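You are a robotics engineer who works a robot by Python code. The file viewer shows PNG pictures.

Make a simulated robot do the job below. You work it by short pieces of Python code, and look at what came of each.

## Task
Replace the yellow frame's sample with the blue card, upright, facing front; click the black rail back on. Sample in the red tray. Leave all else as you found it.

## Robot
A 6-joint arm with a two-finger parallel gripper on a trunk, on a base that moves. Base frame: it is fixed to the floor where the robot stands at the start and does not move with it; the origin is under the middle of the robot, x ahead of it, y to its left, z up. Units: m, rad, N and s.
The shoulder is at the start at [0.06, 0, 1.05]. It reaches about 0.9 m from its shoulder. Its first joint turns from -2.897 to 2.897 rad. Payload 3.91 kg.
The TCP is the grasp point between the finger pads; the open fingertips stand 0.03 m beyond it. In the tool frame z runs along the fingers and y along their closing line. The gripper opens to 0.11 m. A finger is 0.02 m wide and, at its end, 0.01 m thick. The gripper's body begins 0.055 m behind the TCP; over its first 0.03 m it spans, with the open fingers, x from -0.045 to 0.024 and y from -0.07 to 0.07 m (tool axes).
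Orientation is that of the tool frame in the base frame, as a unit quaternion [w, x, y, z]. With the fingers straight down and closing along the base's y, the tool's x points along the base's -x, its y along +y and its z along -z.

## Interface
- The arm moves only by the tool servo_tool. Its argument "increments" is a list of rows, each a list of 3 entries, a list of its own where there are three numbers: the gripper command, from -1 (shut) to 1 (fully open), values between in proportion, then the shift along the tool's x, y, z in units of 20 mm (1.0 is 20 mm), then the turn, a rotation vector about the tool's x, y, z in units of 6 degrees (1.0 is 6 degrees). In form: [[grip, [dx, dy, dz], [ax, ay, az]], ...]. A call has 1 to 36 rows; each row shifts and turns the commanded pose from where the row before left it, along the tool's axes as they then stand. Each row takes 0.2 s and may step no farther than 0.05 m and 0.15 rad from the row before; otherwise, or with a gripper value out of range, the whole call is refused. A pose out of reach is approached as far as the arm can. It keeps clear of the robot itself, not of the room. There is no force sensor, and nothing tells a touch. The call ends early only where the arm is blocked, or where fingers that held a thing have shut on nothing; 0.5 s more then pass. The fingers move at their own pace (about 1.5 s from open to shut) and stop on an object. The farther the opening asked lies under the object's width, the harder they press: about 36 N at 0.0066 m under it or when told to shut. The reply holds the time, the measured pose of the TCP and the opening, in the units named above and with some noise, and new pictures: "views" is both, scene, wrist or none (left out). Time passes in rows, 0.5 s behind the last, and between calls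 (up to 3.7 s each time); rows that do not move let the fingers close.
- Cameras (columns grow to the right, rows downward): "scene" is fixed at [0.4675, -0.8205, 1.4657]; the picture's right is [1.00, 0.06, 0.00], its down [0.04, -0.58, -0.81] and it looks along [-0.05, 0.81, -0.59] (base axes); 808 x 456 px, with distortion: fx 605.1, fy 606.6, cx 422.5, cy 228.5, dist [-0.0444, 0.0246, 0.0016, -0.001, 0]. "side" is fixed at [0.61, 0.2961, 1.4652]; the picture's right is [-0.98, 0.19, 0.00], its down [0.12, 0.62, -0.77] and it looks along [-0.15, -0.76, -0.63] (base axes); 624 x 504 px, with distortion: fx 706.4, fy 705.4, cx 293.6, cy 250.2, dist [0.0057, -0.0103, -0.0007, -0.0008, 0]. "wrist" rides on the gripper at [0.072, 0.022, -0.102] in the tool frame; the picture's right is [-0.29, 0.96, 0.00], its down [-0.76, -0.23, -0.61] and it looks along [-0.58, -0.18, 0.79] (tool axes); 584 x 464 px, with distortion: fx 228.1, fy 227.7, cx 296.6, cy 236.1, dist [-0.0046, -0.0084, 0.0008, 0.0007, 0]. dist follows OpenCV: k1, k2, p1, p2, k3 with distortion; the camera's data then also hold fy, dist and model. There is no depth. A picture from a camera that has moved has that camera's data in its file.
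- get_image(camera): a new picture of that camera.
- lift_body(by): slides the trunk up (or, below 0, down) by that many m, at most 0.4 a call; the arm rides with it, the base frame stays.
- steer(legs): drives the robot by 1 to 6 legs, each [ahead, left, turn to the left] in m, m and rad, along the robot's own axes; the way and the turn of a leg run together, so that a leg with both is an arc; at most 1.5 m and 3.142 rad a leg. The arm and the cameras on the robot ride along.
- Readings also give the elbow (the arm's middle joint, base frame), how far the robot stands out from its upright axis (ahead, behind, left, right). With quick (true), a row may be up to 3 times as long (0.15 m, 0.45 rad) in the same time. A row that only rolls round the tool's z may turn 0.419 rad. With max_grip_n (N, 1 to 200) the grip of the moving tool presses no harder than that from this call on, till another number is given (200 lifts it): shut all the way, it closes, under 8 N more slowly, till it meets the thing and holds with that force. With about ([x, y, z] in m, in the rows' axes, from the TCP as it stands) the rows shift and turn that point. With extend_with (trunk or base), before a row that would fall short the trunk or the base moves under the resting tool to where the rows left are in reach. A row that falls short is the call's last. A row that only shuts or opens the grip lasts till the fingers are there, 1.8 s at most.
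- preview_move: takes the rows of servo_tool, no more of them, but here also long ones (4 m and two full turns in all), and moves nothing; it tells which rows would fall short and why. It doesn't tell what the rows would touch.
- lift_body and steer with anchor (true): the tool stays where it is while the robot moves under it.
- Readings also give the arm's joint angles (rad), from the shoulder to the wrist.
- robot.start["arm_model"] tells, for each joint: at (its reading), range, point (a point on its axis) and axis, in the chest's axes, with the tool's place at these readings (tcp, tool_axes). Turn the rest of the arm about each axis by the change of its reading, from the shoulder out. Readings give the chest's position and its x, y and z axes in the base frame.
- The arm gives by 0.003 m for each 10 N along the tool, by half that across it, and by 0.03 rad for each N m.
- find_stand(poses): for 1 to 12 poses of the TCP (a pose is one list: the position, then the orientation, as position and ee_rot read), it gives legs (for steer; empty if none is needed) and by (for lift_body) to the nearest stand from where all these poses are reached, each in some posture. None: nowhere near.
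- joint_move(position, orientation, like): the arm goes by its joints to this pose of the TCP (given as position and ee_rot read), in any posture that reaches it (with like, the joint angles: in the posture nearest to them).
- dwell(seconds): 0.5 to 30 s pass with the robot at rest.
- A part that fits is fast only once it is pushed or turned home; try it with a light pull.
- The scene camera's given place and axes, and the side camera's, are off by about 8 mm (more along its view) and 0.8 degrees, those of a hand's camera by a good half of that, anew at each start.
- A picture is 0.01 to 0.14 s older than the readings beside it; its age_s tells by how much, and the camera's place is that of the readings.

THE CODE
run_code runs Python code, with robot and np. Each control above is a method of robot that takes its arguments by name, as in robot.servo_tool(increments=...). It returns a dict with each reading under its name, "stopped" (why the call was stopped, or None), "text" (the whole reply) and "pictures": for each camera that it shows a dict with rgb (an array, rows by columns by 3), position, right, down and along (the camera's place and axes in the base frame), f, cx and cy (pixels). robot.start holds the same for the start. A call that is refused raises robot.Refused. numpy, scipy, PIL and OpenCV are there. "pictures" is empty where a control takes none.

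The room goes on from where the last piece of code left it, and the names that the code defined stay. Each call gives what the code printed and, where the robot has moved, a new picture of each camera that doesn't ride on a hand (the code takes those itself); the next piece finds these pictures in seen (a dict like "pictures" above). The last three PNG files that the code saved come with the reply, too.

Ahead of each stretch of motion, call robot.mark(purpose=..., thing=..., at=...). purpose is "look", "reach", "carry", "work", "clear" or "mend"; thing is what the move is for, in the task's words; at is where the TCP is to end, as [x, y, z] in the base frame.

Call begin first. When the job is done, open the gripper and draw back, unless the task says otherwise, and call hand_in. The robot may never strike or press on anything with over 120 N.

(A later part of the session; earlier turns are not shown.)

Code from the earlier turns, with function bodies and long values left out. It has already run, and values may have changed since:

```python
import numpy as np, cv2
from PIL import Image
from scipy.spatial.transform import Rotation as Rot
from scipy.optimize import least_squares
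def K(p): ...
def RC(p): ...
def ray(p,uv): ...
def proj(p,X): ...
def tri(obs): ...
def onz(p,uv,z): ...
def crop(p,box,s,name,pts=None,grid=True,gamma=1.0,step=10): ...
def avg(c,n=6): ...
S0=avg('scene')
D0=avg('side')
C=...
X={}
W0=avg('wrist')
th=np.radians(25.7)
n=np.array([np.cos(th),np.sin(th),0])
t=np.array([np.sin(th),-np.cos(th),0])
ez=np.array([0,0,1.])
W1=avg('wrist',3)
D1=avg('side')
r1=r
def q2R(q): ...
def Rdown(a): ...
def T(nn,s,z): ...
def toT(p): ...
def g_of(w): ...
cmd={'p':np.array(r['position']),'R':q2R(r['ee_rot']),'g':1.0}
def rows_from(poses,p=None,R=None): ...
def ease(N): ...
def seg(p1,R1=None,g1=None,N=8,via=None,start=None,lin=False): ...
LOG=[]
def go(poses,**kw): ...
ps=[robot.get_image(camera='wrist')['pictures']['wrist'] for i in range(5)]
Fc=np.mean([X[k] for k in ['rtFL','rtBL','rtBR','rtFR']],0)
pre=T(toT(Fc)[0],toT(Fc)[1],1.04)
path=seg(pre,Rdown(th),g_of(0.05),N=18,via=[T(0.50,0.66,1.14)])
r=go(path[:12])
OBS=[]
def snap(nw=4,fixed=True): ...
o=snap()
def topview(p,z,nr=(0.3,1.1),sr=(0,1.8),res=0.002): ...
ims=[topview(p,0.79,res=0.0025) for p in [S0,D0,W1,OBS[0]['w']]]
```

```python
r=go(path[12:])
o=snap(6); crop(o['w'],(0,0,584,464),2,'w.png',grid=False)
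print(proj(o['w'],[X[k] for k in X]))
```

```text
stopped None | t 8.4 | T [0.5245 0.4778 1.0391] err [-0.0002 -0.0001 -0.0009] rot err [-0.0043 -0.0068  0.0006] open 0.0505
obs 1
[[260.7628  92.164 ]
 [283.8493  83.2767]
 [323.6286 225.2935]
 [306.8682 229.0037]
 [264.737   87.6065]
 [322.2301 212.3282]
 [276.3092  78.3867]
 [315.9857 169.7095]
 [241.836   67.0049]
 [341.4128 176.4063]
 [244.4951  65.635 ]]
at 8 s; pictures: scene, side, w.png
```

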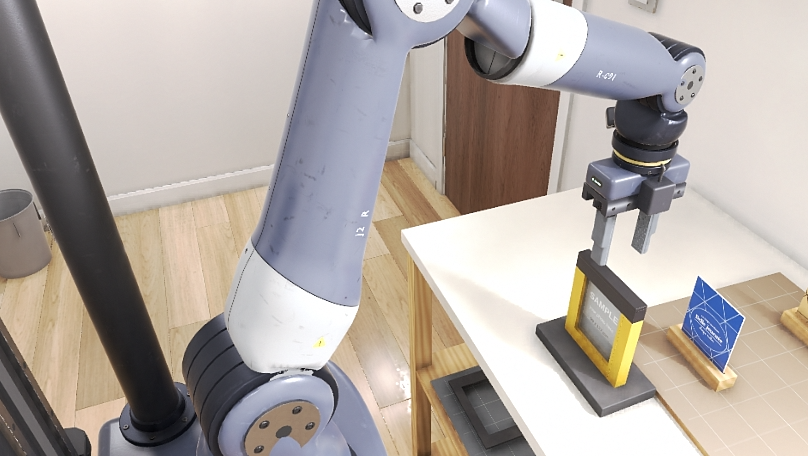

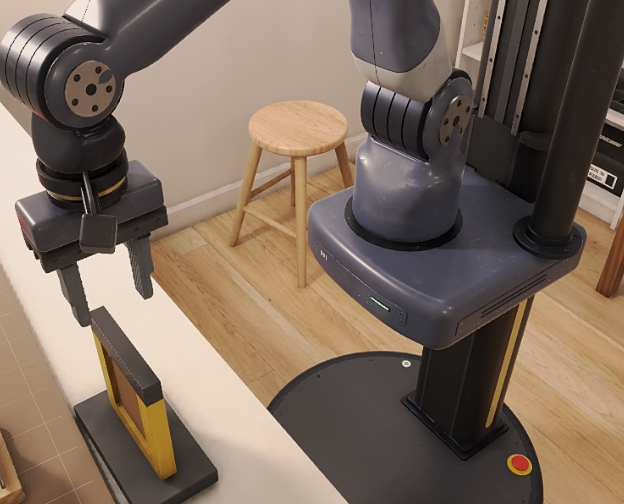

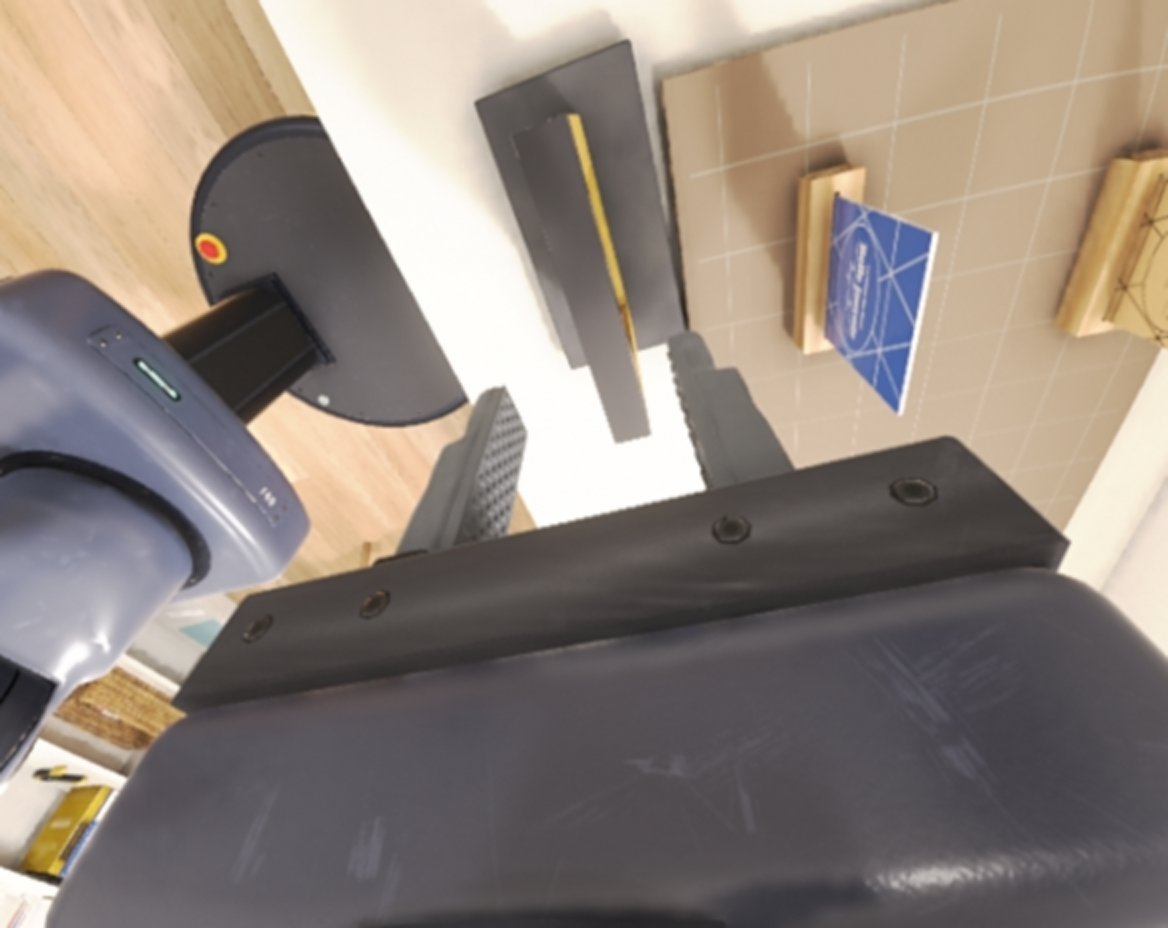

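```python
def toolpose(r): return np.array(r['position']),q2R(r['ee_rot'])
def tips(r):
    p,R=toolpose(r);w=r['opening']/2
    return p+R.apply([[sx*.01,sy*(w+k),.03] for sy in(-1,1) for sx in(-1,1) for k in (0,0.01)])
o=OBS[1]
crop(o['w'],(225,10,375,240),5,'a.png',pts=proj(o['w'],tips(o['r'])),gamma=.7)
crop(o['s'],(580,195,680,275),11,'b.png',pts=proj(o['s'],tips(o['r'])))
crop(o['d'],(50,235,170,335),9,'c.png',pts=proj(o['d'],tips(o['r'])),gamma=.7)
```

```text
at 8 s; pictures: a.png, b.png, c.png
```

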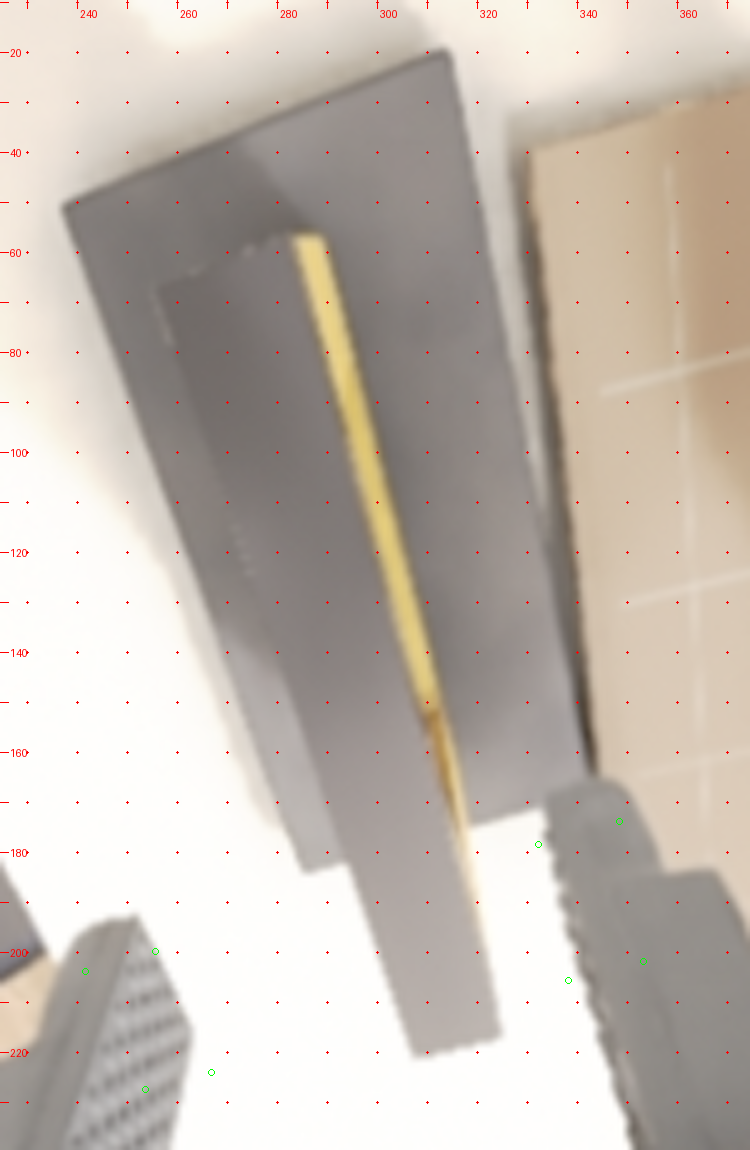

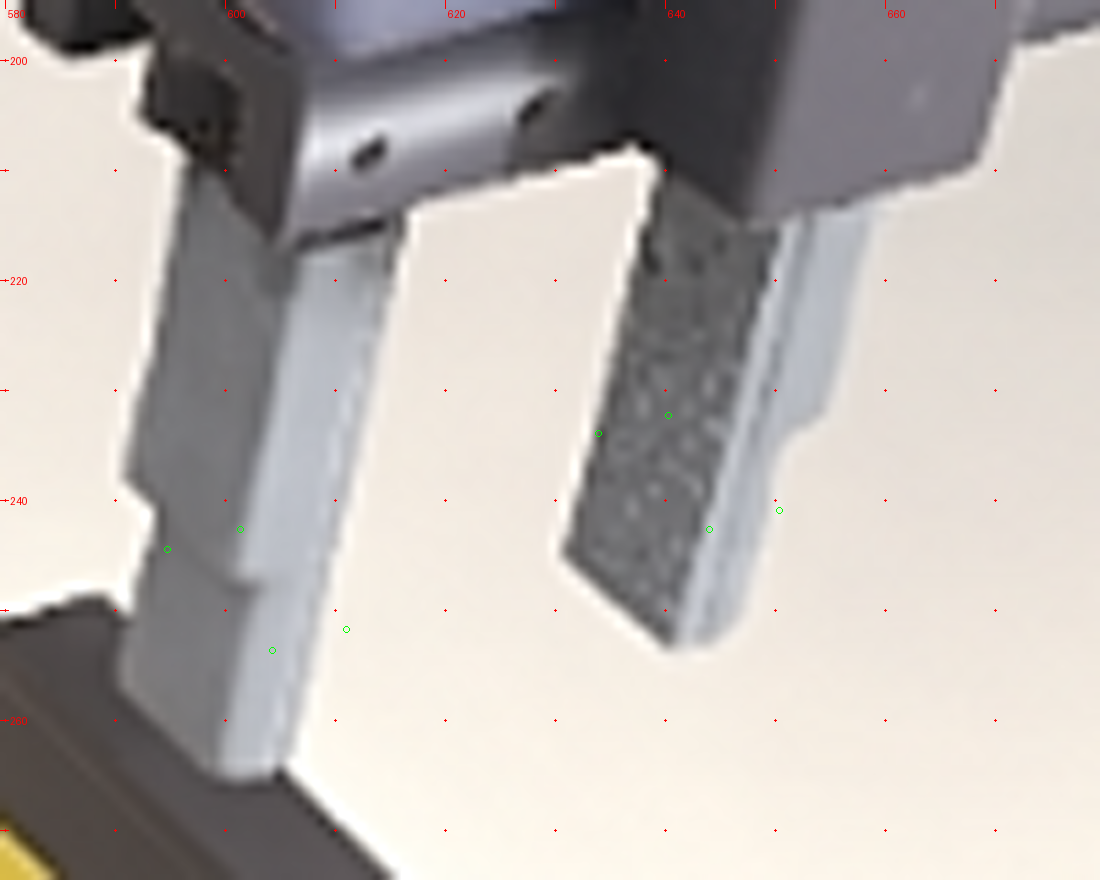

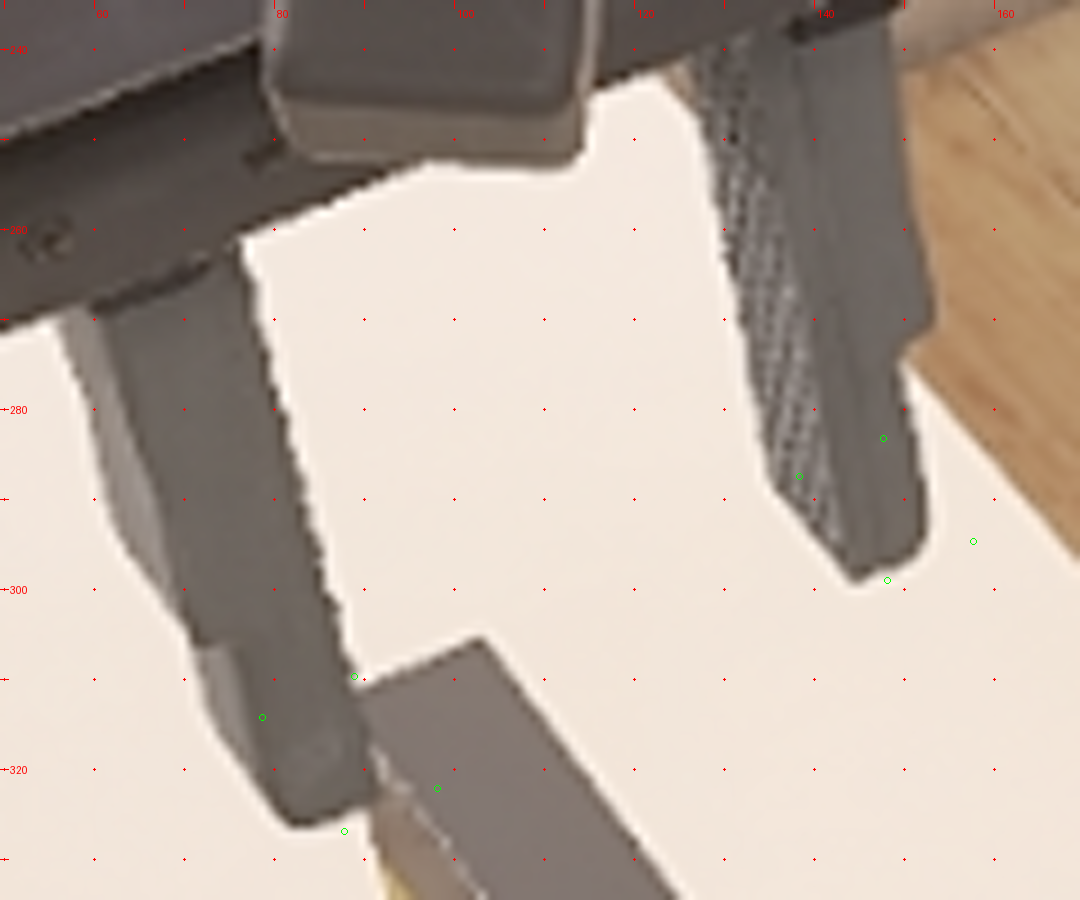

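```python
def multi(items,name,cols=3):
    ims=[]
    for it in items:
        crop(*it[:3],'/tmp/_t.png',**(it[3] if len(it)>3 else {})); ims.append(Image.open('/tmp/_t.png').copy())
    w=max(i.width for i in ims);h=max(i.height for i in ims);rows=(len(ims)+cols-1)//cols
    M=Image.new('RGB',(w*cols,h*rows))
    for k,i in enumerate(ims): M.paste(i,(k%cols*w,k//cols*h))
    M.save(name)
o=OBS[0]
multi([(o['s'],(635,260,705,330),8,dict(pts=proj(o['s'],tips(o['r'])))),(o['d'],(50,165,130,235),7,dict(pts=proj(o['d'],tips(o['r'])))),
(S0,(150,370,220,440),8,dict(pts=proj(S0,tips(robot.start)))),(S0,(180,270,250,340),8,dict(pts=proj(S0,tips(robot.start))))],'a.png',2)
multi([(D0,(455,95,525,165),8,dict(pts=proj(D0,tips(robot.start)),gamma=.7)),(D1,(112,0,182,70),8,dict(pts=proj(D1,tips(r1)),gamma=.7)),
(o['w'],(210,180,280,250),8),(o['w'],(325,145,395,215),8)],'b.png',2)
multi([(W0,(180,185,250,255),8),(W1,(180,185,250,255),8),(W0,(365,135,435,205),8),(W1,(365,135,435,205),8)],'c.png',2)
```

```text
at 8 s; pictures: b.png, _t.png, c.png
```

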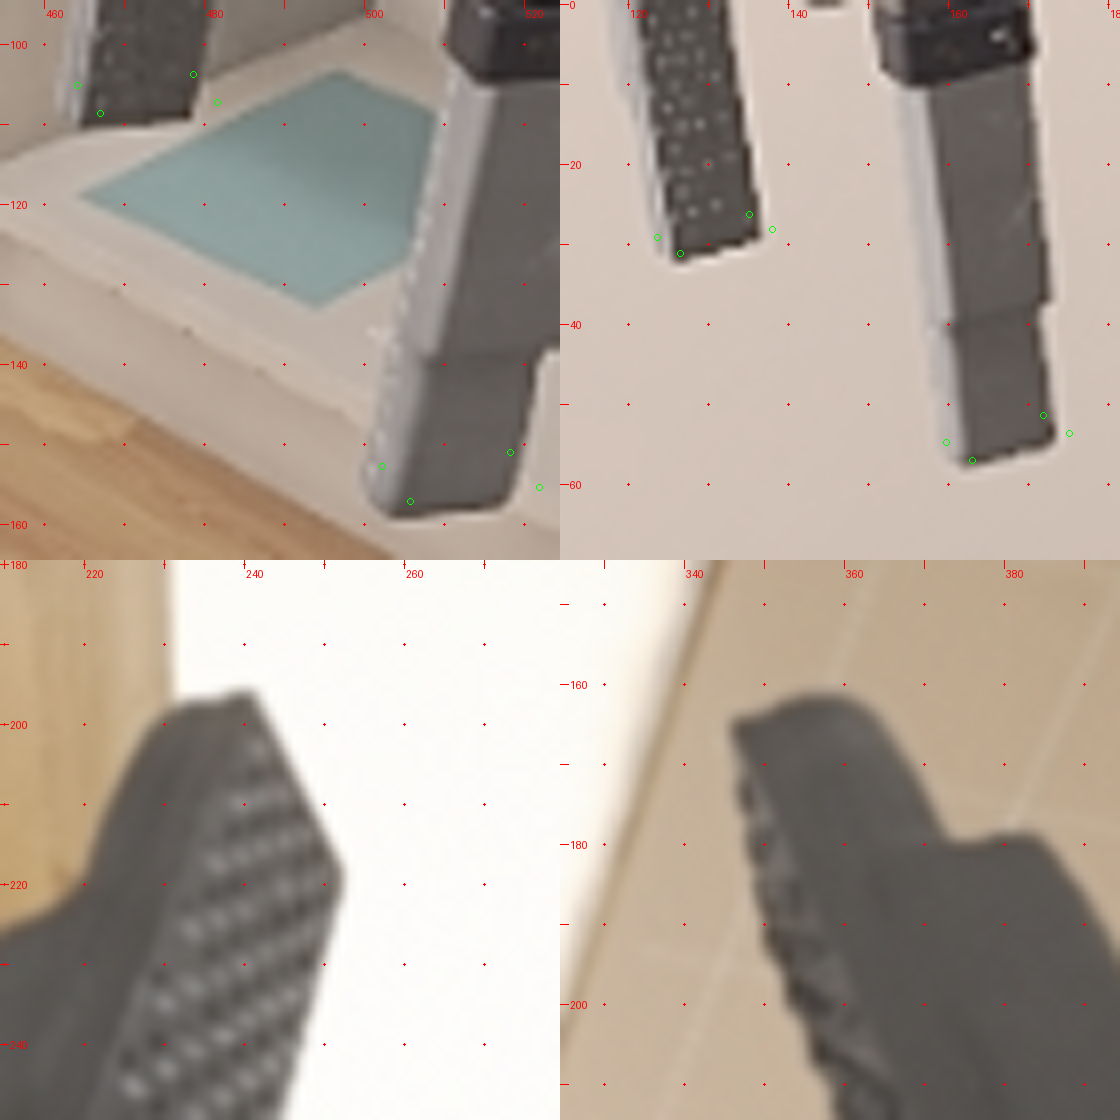

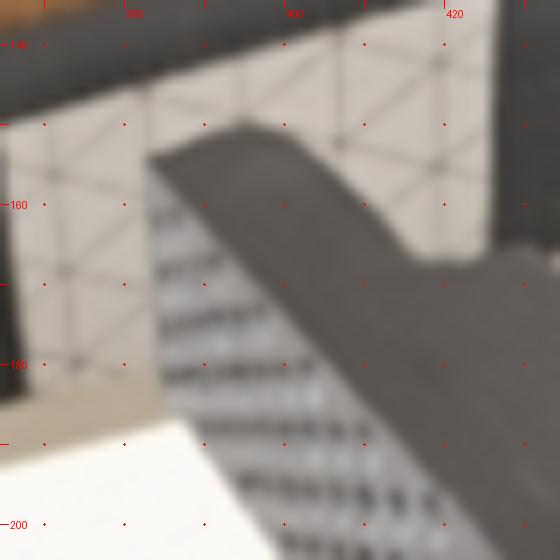

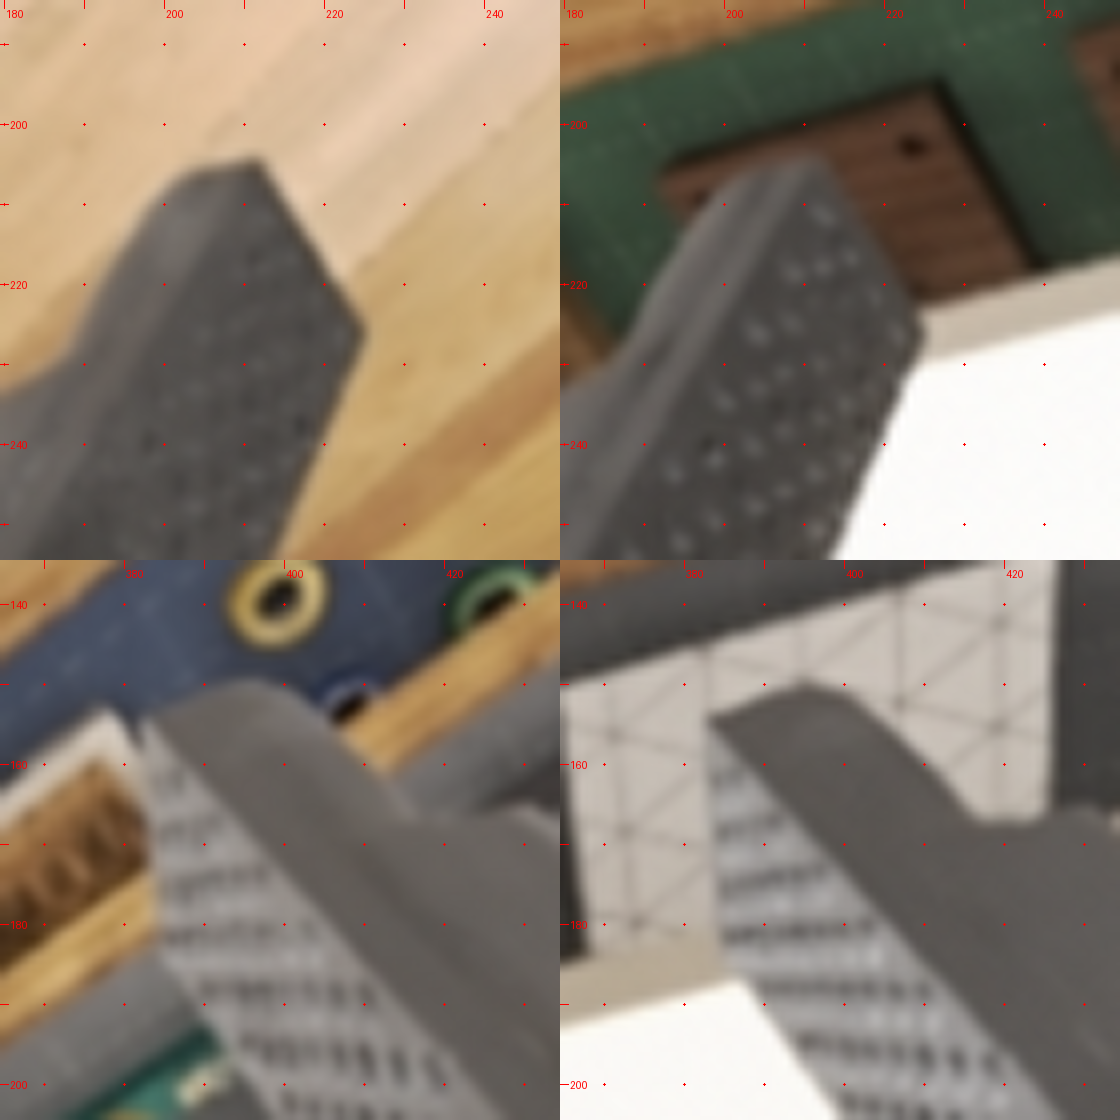

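```python
crop(OBS[0]['w'],(285,0,405,115),8,'a.png',gamma=.7)
crop(OBS[0]['w'],(385,0,584,215),5,'b.png')
crop(OBS[1]['w'],(375,0,584,215),5,'c.png')
```

```text
at 8 s; pictures: a.png, b.png, c.png
```

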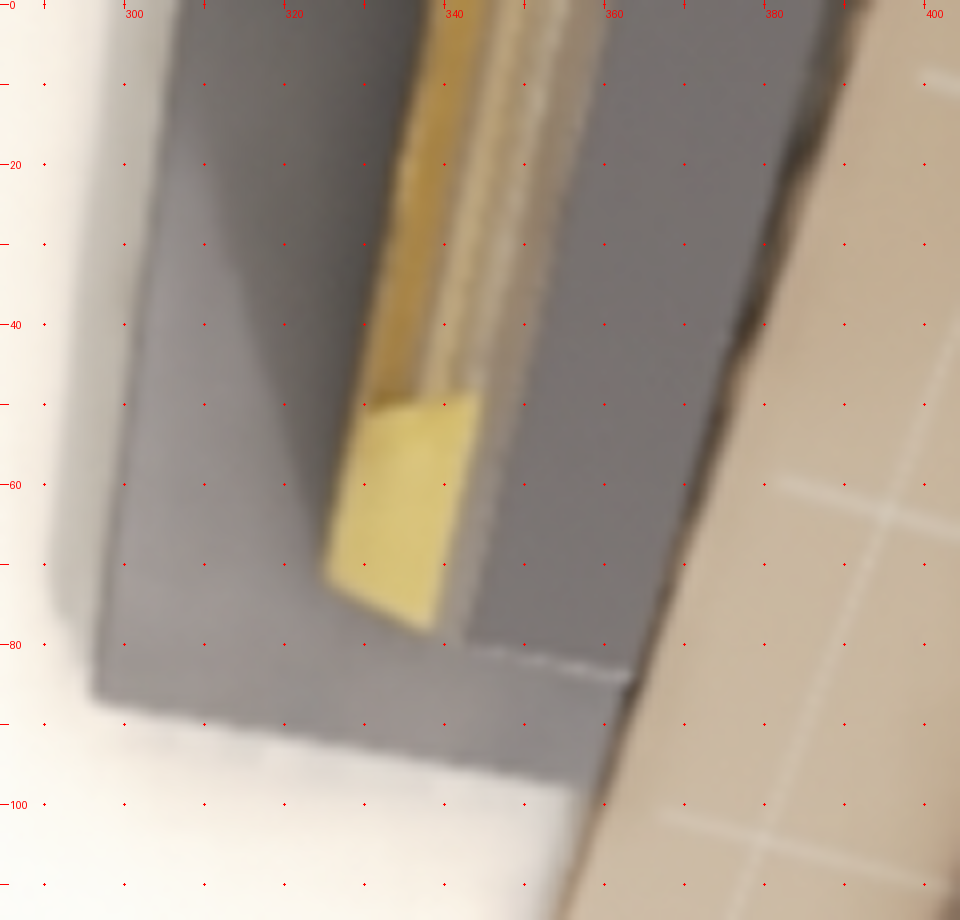

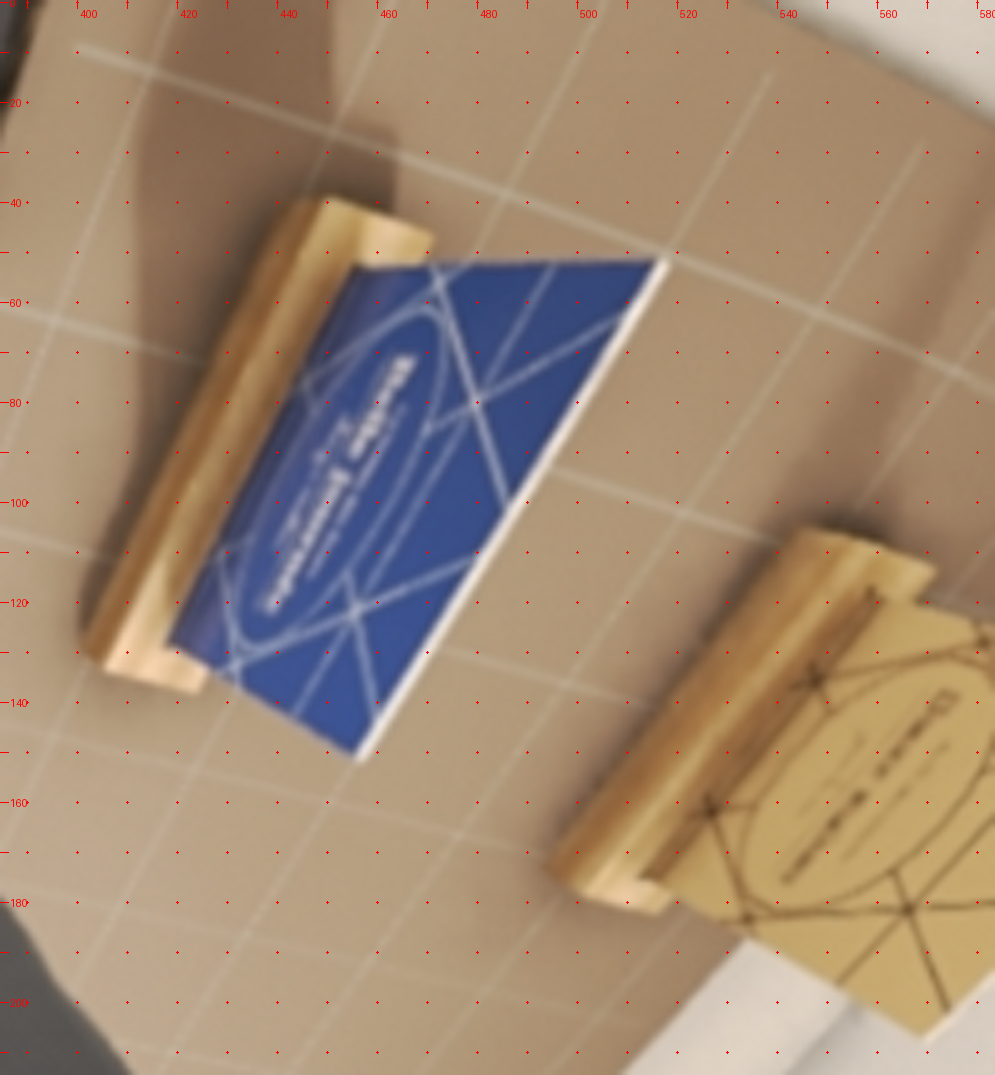

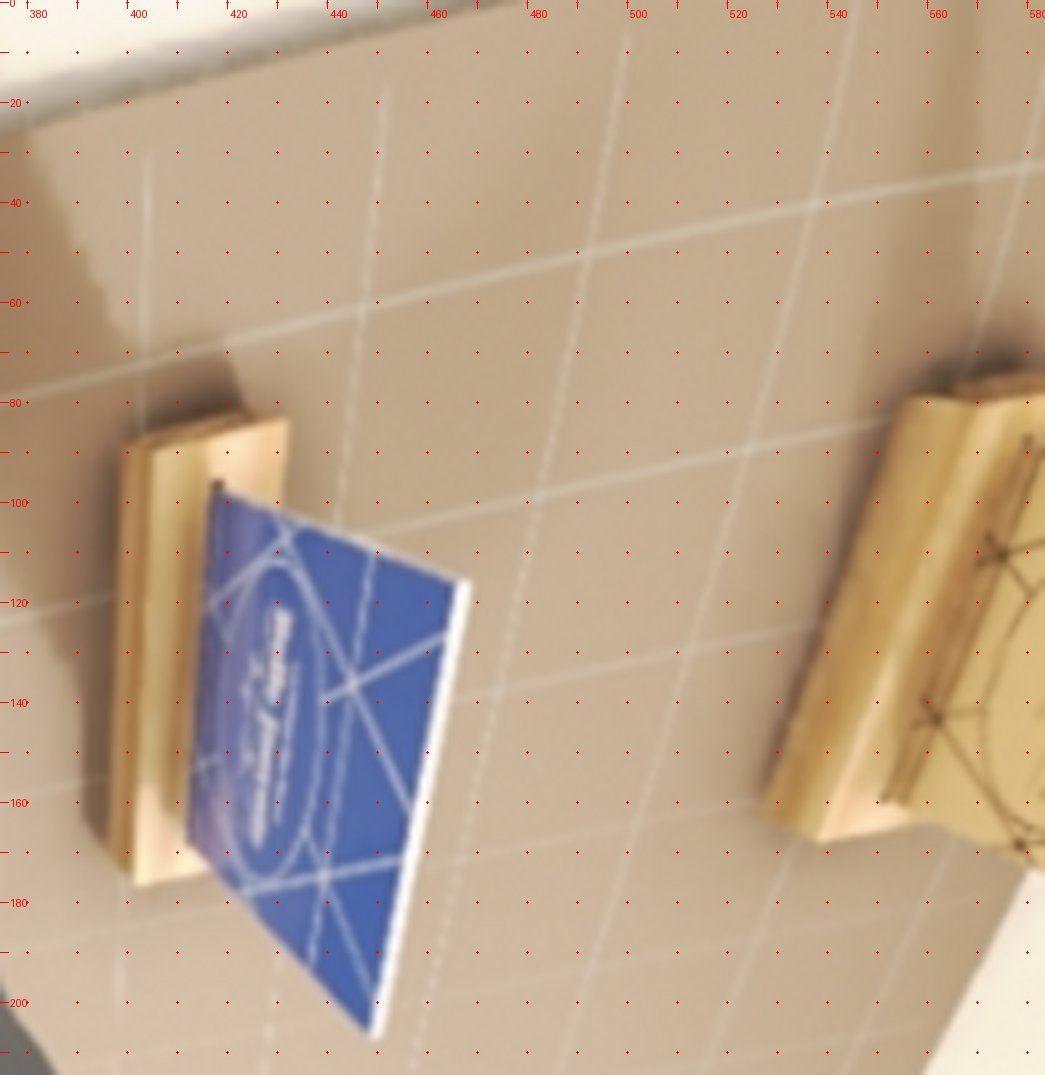

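```python
def multi(items,name,cols=3):
    ims=[]
    for it in items:
        crop(*it[:3],'_t.bmp',**(it[3] if len(it)>3 else {})); ims.append(Image.open('_t.bmp').copy())
    w=max(i.width for i in ims);h=max(i.height for i in ims);rows=(len(ims)+cols-1)//cols
    M=Image.new('RGB',(w*cols,h*rows))
    for k,i in enumerate(ims): M.paste(i,(k%cols*w,k//cols*h))
    M.save(name)
o=OBS[0]
multi([(o['s'],(635,260,705,330),8,dict(pts=proj(o['s'],tips(o['r'])))),(o['d'],(50,165,130,235),7,dict(pts=proj(o['d'],tips(o['r'])))),
(S0,(140,360,210,430),8,dict(pts=proj(S0,tips(robot.start)))),(S0,(180,270,250,340),8,dict(pts=proj(S0,tips(robot.start))))],'a.png',2)
crop(W1,(504,170,584,325),7,'b.png')
for p,r_ in [(W0,robot.start),(W1,r1),(OBS[0]['w'],OBS[0]['r']),(OBS[1]['w'],OBS[1]['r'])]:
    pp,R=toolpose(r_); print(R.inv().apply(p['position']-pp),(R.inv()*Rot.from_matrix(RC(p))).as_rotvec())
```

```text
[ 0.0716  0.0216 -0.1012] [-0.4502 -0.6079  1.7878]
[ 0.0733  0.0206 -0.1025] [-0.4473 -0.6075  1.7912]
[ 0.0721  0.0202 -0.1014] [-0.4457 -0.6061  1.7915]
[ 0.0708  0.0206 -0.1018] [-0.4545 -0.6062  1.7908]
at 8 s; pictures: a.png, b.png
```

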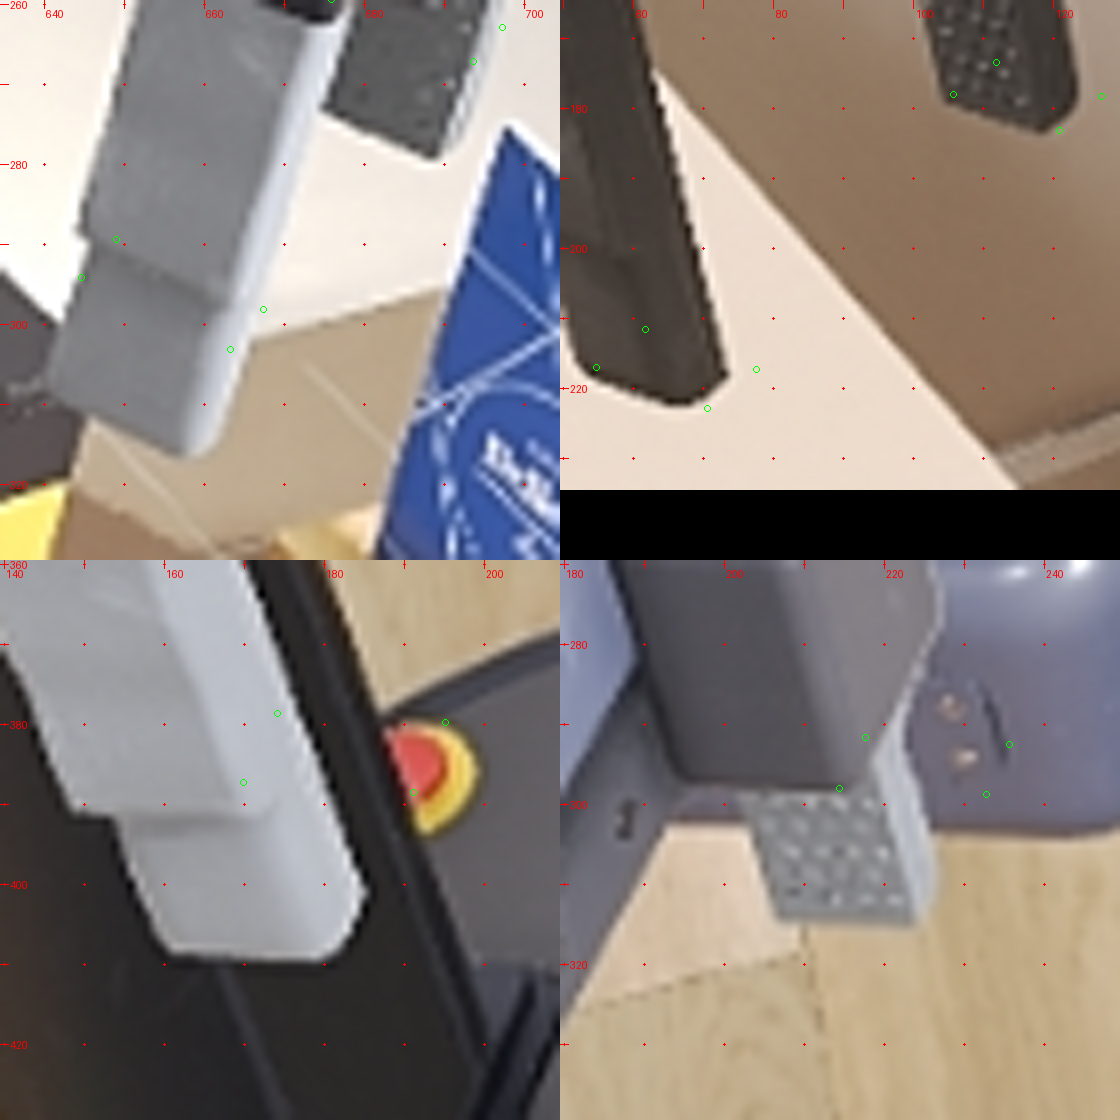

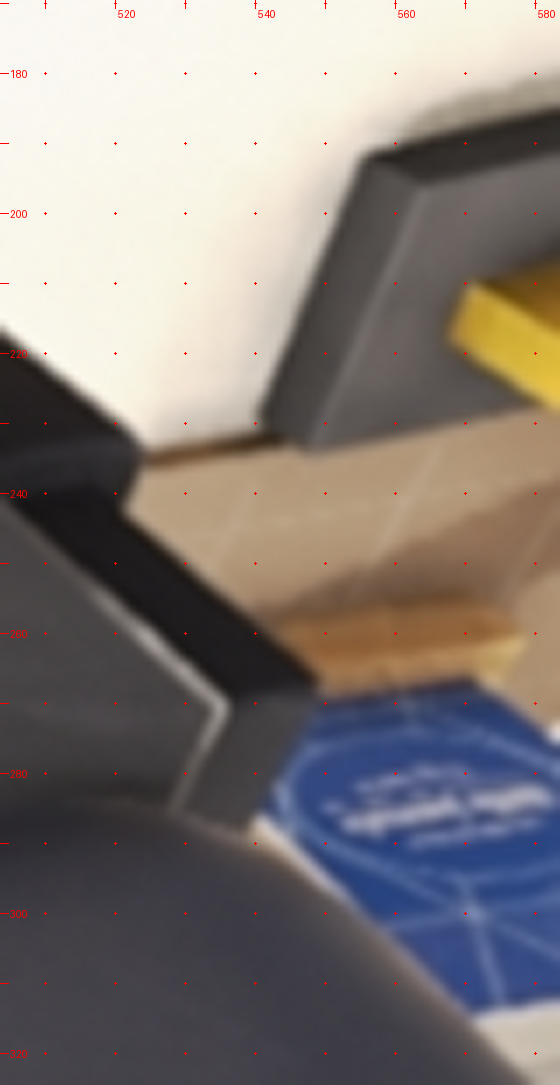

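```python
POS={'0':dict(r=robot.start,w=W0),'1':dict(r=r1,w=W1),'o0':OBS[0],'o1':OBS[1]}
M=[] # (pose key, cam, point, uv, sigma)
def add(k,c,d,s=0.6):
    for a,b in d.items(): M.append((k,c,a,np.array(b,float),s))
add('o1','w',{(-1,1):(252,192.5),(-1,-1):(263.3,215.5),(1,1):(333,168.5)})
add('o1','s',{(1,1):(630.5,245),(1,-1):(640.3,253.7),(-1,-1):(605.7,264.5)})
add('o1','d',{(-1,1):(144.3,299.5),(-1,-1):(135,288),(1,1):(91.5,323.7)})
add('o0','w',{(-1,1):(241,195.5),(-1,-1):(252.8,218.5),(1,1):(345.6,164.4)})
add('o0','s',{(1,1):(674.5,273.5),(1,-1):(688.8,279.7)})
add('o0','d',{(-1,-1):(104.2,179),(-1,1):(118.6,184),(1,1):(73.6,218.4)})
for k in '01': add(k,'w',{(-1,1):(212,204),(-1,-1):(225.3,225.8),(1,1):(382.5,154.2),(1,-1):(384.6,184)},.85)
add('0','s',{(-1,-1):(185.6,401),(1,1):(206.8,314.5),(1,-1):(224,315.3)})
add('0','d',{(-1,-1):(464.3,110.8),(-1,1):(478.6,109.5),(1,-1):(499.5,154.5)})
add('1','d',{(-1,-1):(125.5,32.5),(-1,1):(136.8,29.4)})
add('0','s',{k:v[0] for k,v in C.items()});add('0','d',{k:v[1] for k,v in C.items()})
add('0','s',dict(rbFR=(632,323),ybFR=(614,387),btFR=(601,409),bbFR=(600,417),bbBR=(654,396),cTL=(697.6,275),cTR=(743.6,317.5),cBL=(681.3,328.5),cBR=(722.3,372.5),x1=(704.3,301.4),x2=(724.8,321),sFR=(718.7,381),sBR=(737,375.3),sFL=(669.5,326.5),m1=(788,293.6),m2=(765,300.5)))
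add('o1','w',dict(rtFL=(255.3,67),rtFR=(307.3,221.2),rtBR=(325,217),btFL=(237,51),btBL=(314.3,19.3),btFR=(285.3,184.2),ybBL=(289,56.5),cTL=(465.8,115.8),cTR=(448.3,207),cBL=(416.5,97.3),cBR=(412,168),x1=(444.8,136.3),x2=(439.3,174.7),sFR=(401.5,176.7),sFL=(405,89.5),sBL=(432.6,83),m1=(581,32.5),m2=(537,40.5)))
add('o0','w',dict(rtFR=(342.3,80),rtBR=(363.7,84.3),rbFR=(338.3,78.7),ybFR=(324.8,72.3),btFR=(296.5,87.5),cTL=(516,51),cTR=(455.5,151.5),cBL=(455,52.8),cBR=(417.7,128.5),x1=(479.6,80.3),x2=(455.3,121.8),sFR=(405.2,133.7),sBR=(424,138.4),sFL=(450,38.5),sBL=(471.7,46.5),m2=(547,61.5)))
add('1','w',dict(bbFR=(555.5,191.5),btFR=(564,196),bbBR=(540.3,229.5),btBR=(547.7,234.3),ybFR=(571,210.3),ybBR=(567.5,218),cTR=(570.5,314.5),x2=(571,299.8)),1.0)
ms=[]
for o in POS.values():
    pp,R=toolpose(o['r']); ms.append(np.r_[R.inv().apply(o['w']['position']-pp),(R.inv()*Rot.from_matrix(RC(o['w']))).as_rotvec()])
mount0=np.mean(ms,0)
def mkcam(p,pos,R):
    q=dict(p);m=R.as_matrix();q.update(position=pos,right=m[:,0],down=m[:,1],along=m[:,2]);return q
# frame params: n,s,yaw, zt,zb,zy,zr, base hn,hs, yellow hn,hs, rail hn,hs, base offset n
F0=np.array([.5246,.47,0,.787,.806,.929,.954,.045,.085,.0085,.062,.0085,.062,0])
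def fpt(F,name):
    kind=name[:2];a=-1 if name[2]=='F' else 1;b=-1 if name[3]=='L' else 1
    z=dict(bb=F[3],bt=F[4],yb=F[4],yt=F[5],rb=F[5],rt=F[6])[kind]
    h=F[7:9] if kind[0]=='b' else F[9:11] if kind[0]=='y' else F[11:13]
    return T(F[0],F[1],z)+Rot.from_euler('z',F[2]).apply(T(a*h[0]+(F[13] if kind[0]=='b' else 0),b*h[1],0))
isF=lambda a:isinstance(a,str) and a[:2] in('bb','bt','yb','yt','rb','rt')
def fproj(p,pos,Rm,Xw):
    Xc=(Xw-pos)@Rm;x,y=Xc[0]/Xc[2],Xc[1]/Xc[2];k1,k2,p1,p2,_=p['dist'];r2=x*x+y*y;f=1+k1*r2+k2*r2*r2
    return np.array([p['f']*(x*f+2*p1*x*y+p2*(r2+2*x*x))+p['cx'],p['fy']*(y*f+p1*(r2+2*y*y)+2*p2*x*y)+p['cy']])
def bundle():
    global B
    keys=list(POS);free=sorted({m[2] for m in M if isinstance(m[2],str) and not isF(m[2])})
    f0=[]
    for a in free: f0.append(tri([({'s':S0,'d':D0}.get(m[1]) or POS[m[0]]['w'],m[3]) for m in M if m[2]==a])[0])
    x0=np.r_[np.zeros(6*4+3),F0,np.zeros(6*len(keys)),np.ravel(f0)]
    RS,RD=Rot.from_matrix(RC(S0)),Rot.from_matrix(RC(D0));tp={k:toolpose(POS[k]['r']) for k in keys};rw={k:Rot.from_matrix(RC(POS[k]['w'])) for k in keys}
    def unpack(x):
        b={'s':(S0['position']+x[0:3],Rot.from_rotvec(x[3:6])*RS),'d':(D0['position']+x[6:9],Rot.from_rotvec(x[9:12])*RD),
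           'm':(mount0[:3]+x[12:15],Rot.from_rotvec(x[15:18])*Rot.from_rotvec(mount0[3:])),'mn':(mount0[:3]+x[18:21],Rot.from_rotvec(x[21:24])*Rot.from_rotvec(mount0[3:])),'fing':x[24:27],'F':x[27:41]}
        b['tool']={k:(tp[k][0]+x[41+6*i:44+6*i],Rot.from_rotvec(x[44+6*i:47+6*i])*tp[k][1]) for i,k in enumerate(keys)}
        b['pts']=dict(zip(free,x[41+6*len(keys):].reshape(-1,3)));return b
    def res(x):
        b=unpack(x);out=[]
        cams={'s':(S0,b['s'][0],b['s'][1].as_matrix()),'d':(D0,b['d'][0],b['d'][1].as_matrix())}
        for k in keys: p,R=b['tool'][k];cams[k]=(W0,p+R.apply(b['m'][0]),(R*b['m'][1]).as_matrix())
        for k,c,a,uv,s in M:
            if isinstance(a,tuple):
                p,R=b['tool'][k];Xw=p+R.apply([a[1]*(.01+b['fing'][0]),a[0]*(POS[k]['r']['opening']/2+b['fing'][1]),.03+b['fing'][2]])
            else: Xw=fpt(b['F'],a) if isF(a) else b['pts'][a]
            out.append((fproj(*cams[k if c=='w' else c],Xw)-uv)/s)
        out+=[x[0:3]/.009,x[3:6]/.012,x[6:9]/.009,x[9:12]/.012,x[12:15]/.005,x[15:18]/.007,x[24:27]/[.0005,.001,.0005]]
        for i,k in enumerate(keys):
            p,R=b['tool'][k]
            out+=[x[41+6*i:44+6*i]/.0005,x[44+6*i:47+6*i]/.002,(p+R.apply(b['mn'][0])-POS[k]['w']['position'])/.0006,((R*b['mn'][1])*rw[k].inv()).as_rotvec()/.002]
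        return np.concatenate(out)
    sol=least_squares(res,x0,x_scale=.001,loss='soft_l1',f_scale=2);B=unpack(sol.x)
    sd=np.sqrt(np.diag(np.linalg.pinv(sol.jac.T@sol.jac)))
    e=sol.fun[:2*len(M)].reshape(-1,2);print('rms',e.std())
    for m,ee in zip(M,e):
        if np.abs(ee).max()>2: print(m[:3],ee*m[4])
    print('cams',sol.x[:24].reshape(-1,6),'fing',B['fing']);print('F',B['F'],'\nsd',sd[27:41])
    print('pose corr',sol.x[41:41+6*len(keys)].reshape(-1,6))
    for a in free: print(a,toT(B['pts'][a]))
bundle()
```

```text
rms 3.7038530172467214
('o0', 's', (1, 1)) [-3.1041 -0.7984]
('0', 'd', (1, -1)) [-0.0417  1.2829]
('0', 's', 'm1') [-21.8501   2.3388]
('0', 's', 'm2') [-24.1232   4.345 ]
('o1', 'w', 'm1') [1.65  0.376]
('o0', 'w', 'm2') [1.7073 0.3179]
cams [[ 0.0121  0.015   0.0112 -0.0024  0.0108  0.0003]
 [-0.0065  0.0025  0.002  -0.001   0.001   0.0047]
 [-0.0059  0.0002 -0.0025  0.0002 -0.0071  0.0059]
 [ 0.      0.0001 -0.      0.0005  0.0002 -0.0003]] fing [-0.0004  0.0011  0.0001]
F [ 0.5281  0.4698 -0.004   0.8011  0.8193  0.9405  0.9648  0.0441  0.0843  0.0093  0.062   0.0086  0.0617  0.0001] 
sd [0.0004 0.0005 0.0022 0.0011 0.0009 0.0008 0.0008 0.0003 0.0003 0.0003 0.0003 0.0002 0.0002 0.0003]
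pose corr [[ 0.0001  0.0004  0.0002 -0.0002 -0.0007  0.001 ]
 [-0.0002 -0.0004  0.0002 -0.0004 -0.0003 -0.001 ]
 [-0.0004 -0.0003 -0.0003  0.0008  0.0015 -0.001 ]
 [ 0.0002 -0.0004 -0.0001 -0.0002 -0.0035 -0.0002]]
cBL [0.6697 0.4877 0.8321]
cBR [0.6641 0.5764 0.8319]
cTL [0.6668 0.4874 0.9363]
cTR [0.661  0.5762 0.9367]
m1 [0.8602 0.4737 0.8173]
m2 [0.81   0.4711 0.8138]
sBL [0.6874 0.4783 0.8314]
sBR [0.6795 0.5878 0.8315]
sFL [0.6576 0.4759 0.8302]
sFR [0.6495 0.5858 0.8314]
x1 [0.6661 0.5118 0.9082]
x2 [0.6634 0.5522 0.9082]
at 8 s; pictures: none, as the robot has not moved
```

```python
M[:]=[m for m in M if not (m[:3] in [('0','s','m1'),('0','s','m2'),('o0','s',(1,1))])]
add('0','s',dict(m1=(765,300.5)))
bundle()
def wcam(p,R): return mkcam(W0,p+R.apply(B['m'][0]),R*B['m'][1])
def SC(): return mkcam(S0,*B['s'])
def DC(): return mkcam(D0,*B['d'])
names=[k+a+b for k in('bb','bt','yb','rb','rt') for a in 'FB' for b in 'LR']
FP=[fpt(B['F'],a) for a in names]
multi([(S0,(525,235,675,425),4,dict(pts=proj(SC(),FP),grid=False)),(D0,(65,295,225,504),4,dict(pts=proj(DC(),FP),grid=False)),(OBS[1]['w'],(225,10,375,230),4,dict(pts=proj(wcam(*B['tool']['o1']),FP),grid=False))],'a.png')
for k in ['o0','o1']:
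    print(toT(B['tool'][k][0]-POS[k]['cmd']['p']),toT((B['tool'][k][1]*POS[k]['cmd']['R'].inv()).as_rotvec()))
print(LOG[-1][1]['text'])
```

```text
rms 0.49754620282327555
cams [[ 0.0075  0.0122  0.0071  0.0045  0.0074 -0.0045]
 [-0.0055  0.0021  0.0007 -0.0021  0.0012  0.0036]
 [-0.0056  0.0005 -0.0025  0.0016 -0.0089  0.0064]
 [-0.0001  0.     -0.      0.0004  0.0001 -0.0003]] fing [-0.0004  0.0011  0.    ]
F [ 0.5282  0.4699 -0.0055  0.8022  0.8203  0.9409  0.9651  0.044   0.0842  0.0092  0.062   0.0086  0.0617 -0.    ] 
sd [0.0004 0.0005 0.0022 0.0011 0.0009 0.0008 0.0007 0.0003 0.0003 0.0003 0.0003 0.0002 0.0002 0.0003]
pose corr [[ 0.0001  0.0002 -0.     -0.0004 -0.0006  0.0009]
 [-0.0004 -0.0003  0.0003  0.0002  0.     -0.0007]
 [-0.0005 -0.0002 -0.0002  0.001   0.0014 -0.0013]
 [ 0.0004 -0.0003 -0.0001 -0.0005 -0.0023  0.0001]]
cBL [0.6693 0.488  0.8332]
cBR [0.664  0.5766 0.8326]
cTL [0.6669 0.4876 0.9365]
cTR [0.6611 0.5764 0.9368]
m1 [0.8644 0.4746 0.8091]
m2 [0.8118 0.4714 0.8096]
sBL [0.6872 0.4786 0.8315]
sBR [0.6794 0.5882 0.8324]
sFL [0.6572 0.4763 0.8315]
sFR [0.6493 0.5859 0.8321]
x1 [0.6661 0.5119 0.9085]
x2 [0.6634 0.5524 0.9085]
[-0.0008  0.0009 -0.0001] [-0.0046 -0.0041 -0.0002]
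[ 0.0001  0.0004 -0.001 ] [-0.0057 -0.0049  0.0007]
time_s: 8.4
position: [0.6798, -0.2031, 1.0391]
ee_rot: [0.0, 0.532, 0.847, -0.004]
opening: 0.0505
joint angles: [-0.161, 0.499, 0.0, 1.408, -0.005, 1.237, 1.726]
elbow: [0.4273, -0.3755, 1.3859]
joints allow a turn about the tool's z of: [1.222, -4.712]
trunk travel left (down, up): [-0.49, 0.1]
robot x, y, heading: [0.2492, -0.4858, 0.441]
stands out: [0.566, 0.296, 0.296, 0.296]
chest position: [0.2516, -0.4875, 1.0487]
chest axes: [[0.9038, 0.428, -0.0007], [-0.428, 0.9038, -0.0006], [0.0004, 0.0008, 1.0]]
at 8 s; pictures: a.png
```

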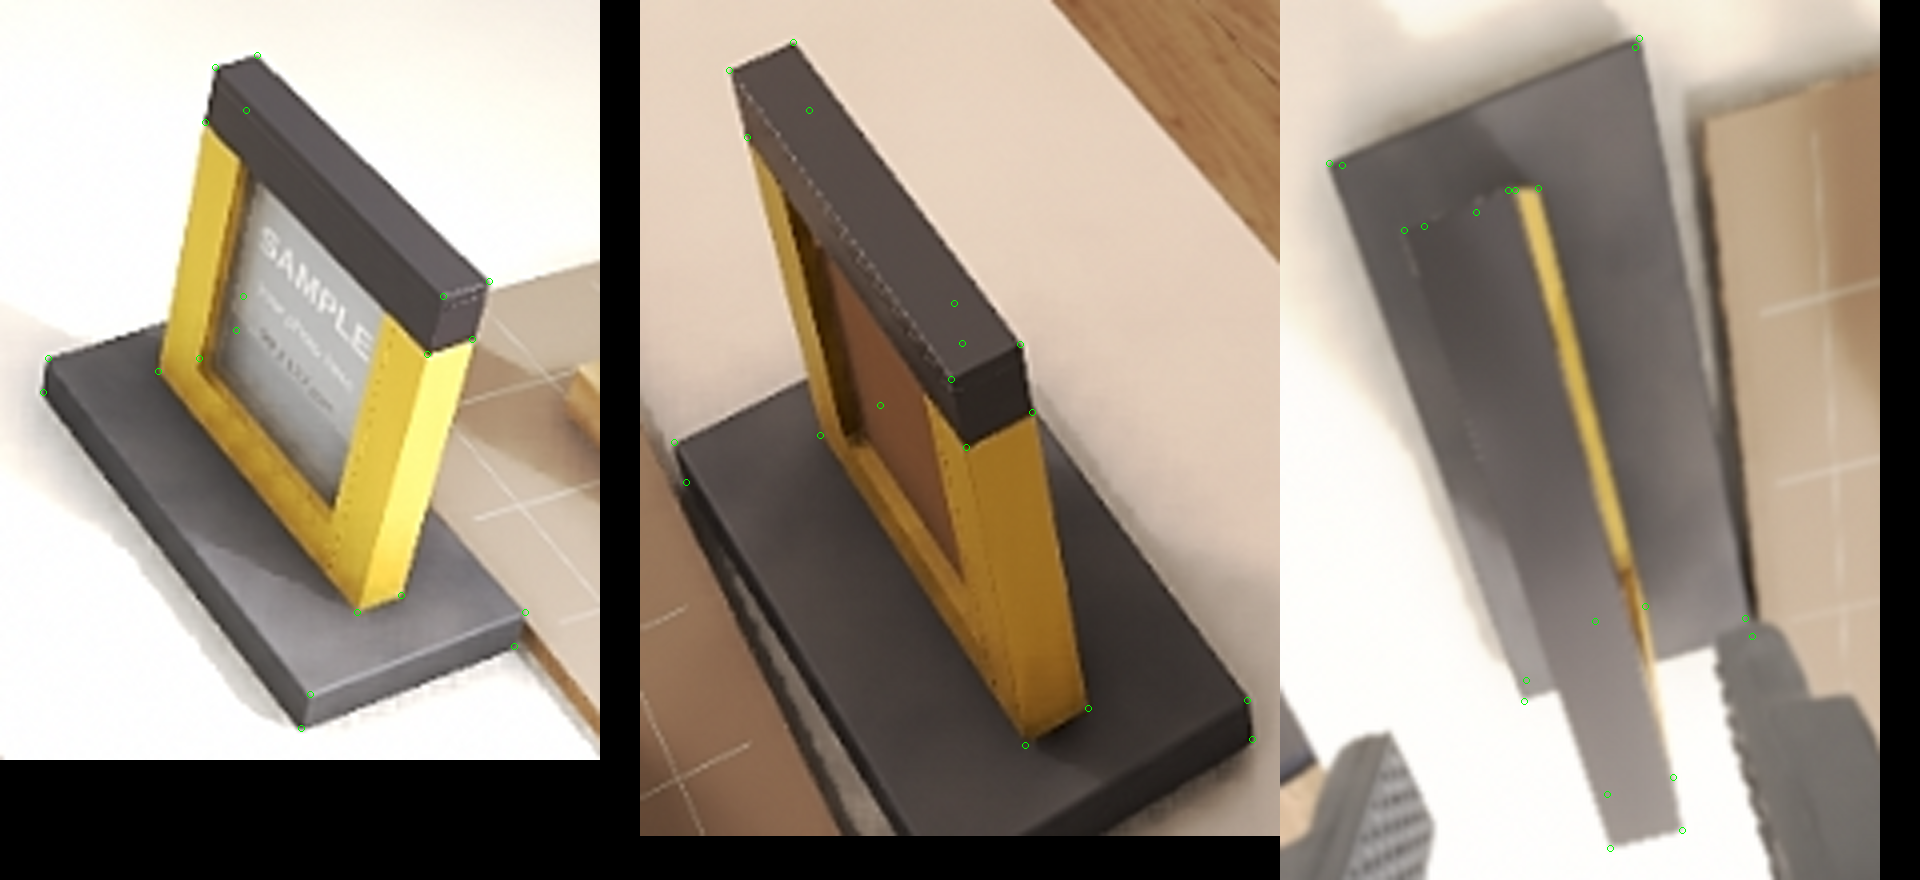

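```python
def fromT(v): return T(*v)
cmd['R']=Rot.from_rotvec(fromT([-.005,-.0045,0]))*cmd['R']
F=B['F'].copy(); RF=Rdown(th+F[2]); pg=T(F[0],F[1],0.9765)
robot.mark(purpose='reach',thing='black rail',at=pg.tolist())
r=go(seg(pg,RF,g_of(0.032),N=6,via=[pg+0.035*ez]))
o=snap(6)
def show(o,extra=None,name='a.png',wb=(180,0,420,300),FPs=None):
    pts=list(FP if FPs is None else FPs)+([] if extra is None else list(extra))
    kw=lambda c:dict(pts=proj(c,pts) if len(pts) else None,gamma=.8)
    multi([(o['s'],(535,190,695,410),4,kw(SC())),(o['d'],(50,270,200,490),4,kw(DC())),(o['w'],wb,3,kw(wcam(*toolpose(o['r']))))],name)
show(o,tips(r))
```

```text
stopped None | t 10.1 | T [0.5289 0.4695 0.9751] err [ 0.0007 -0.0004 -0.0014] rot err [0.0032 0.0051 0.0006] open 0.0309
obs 2
at 10 s; pictures: scene, side
```

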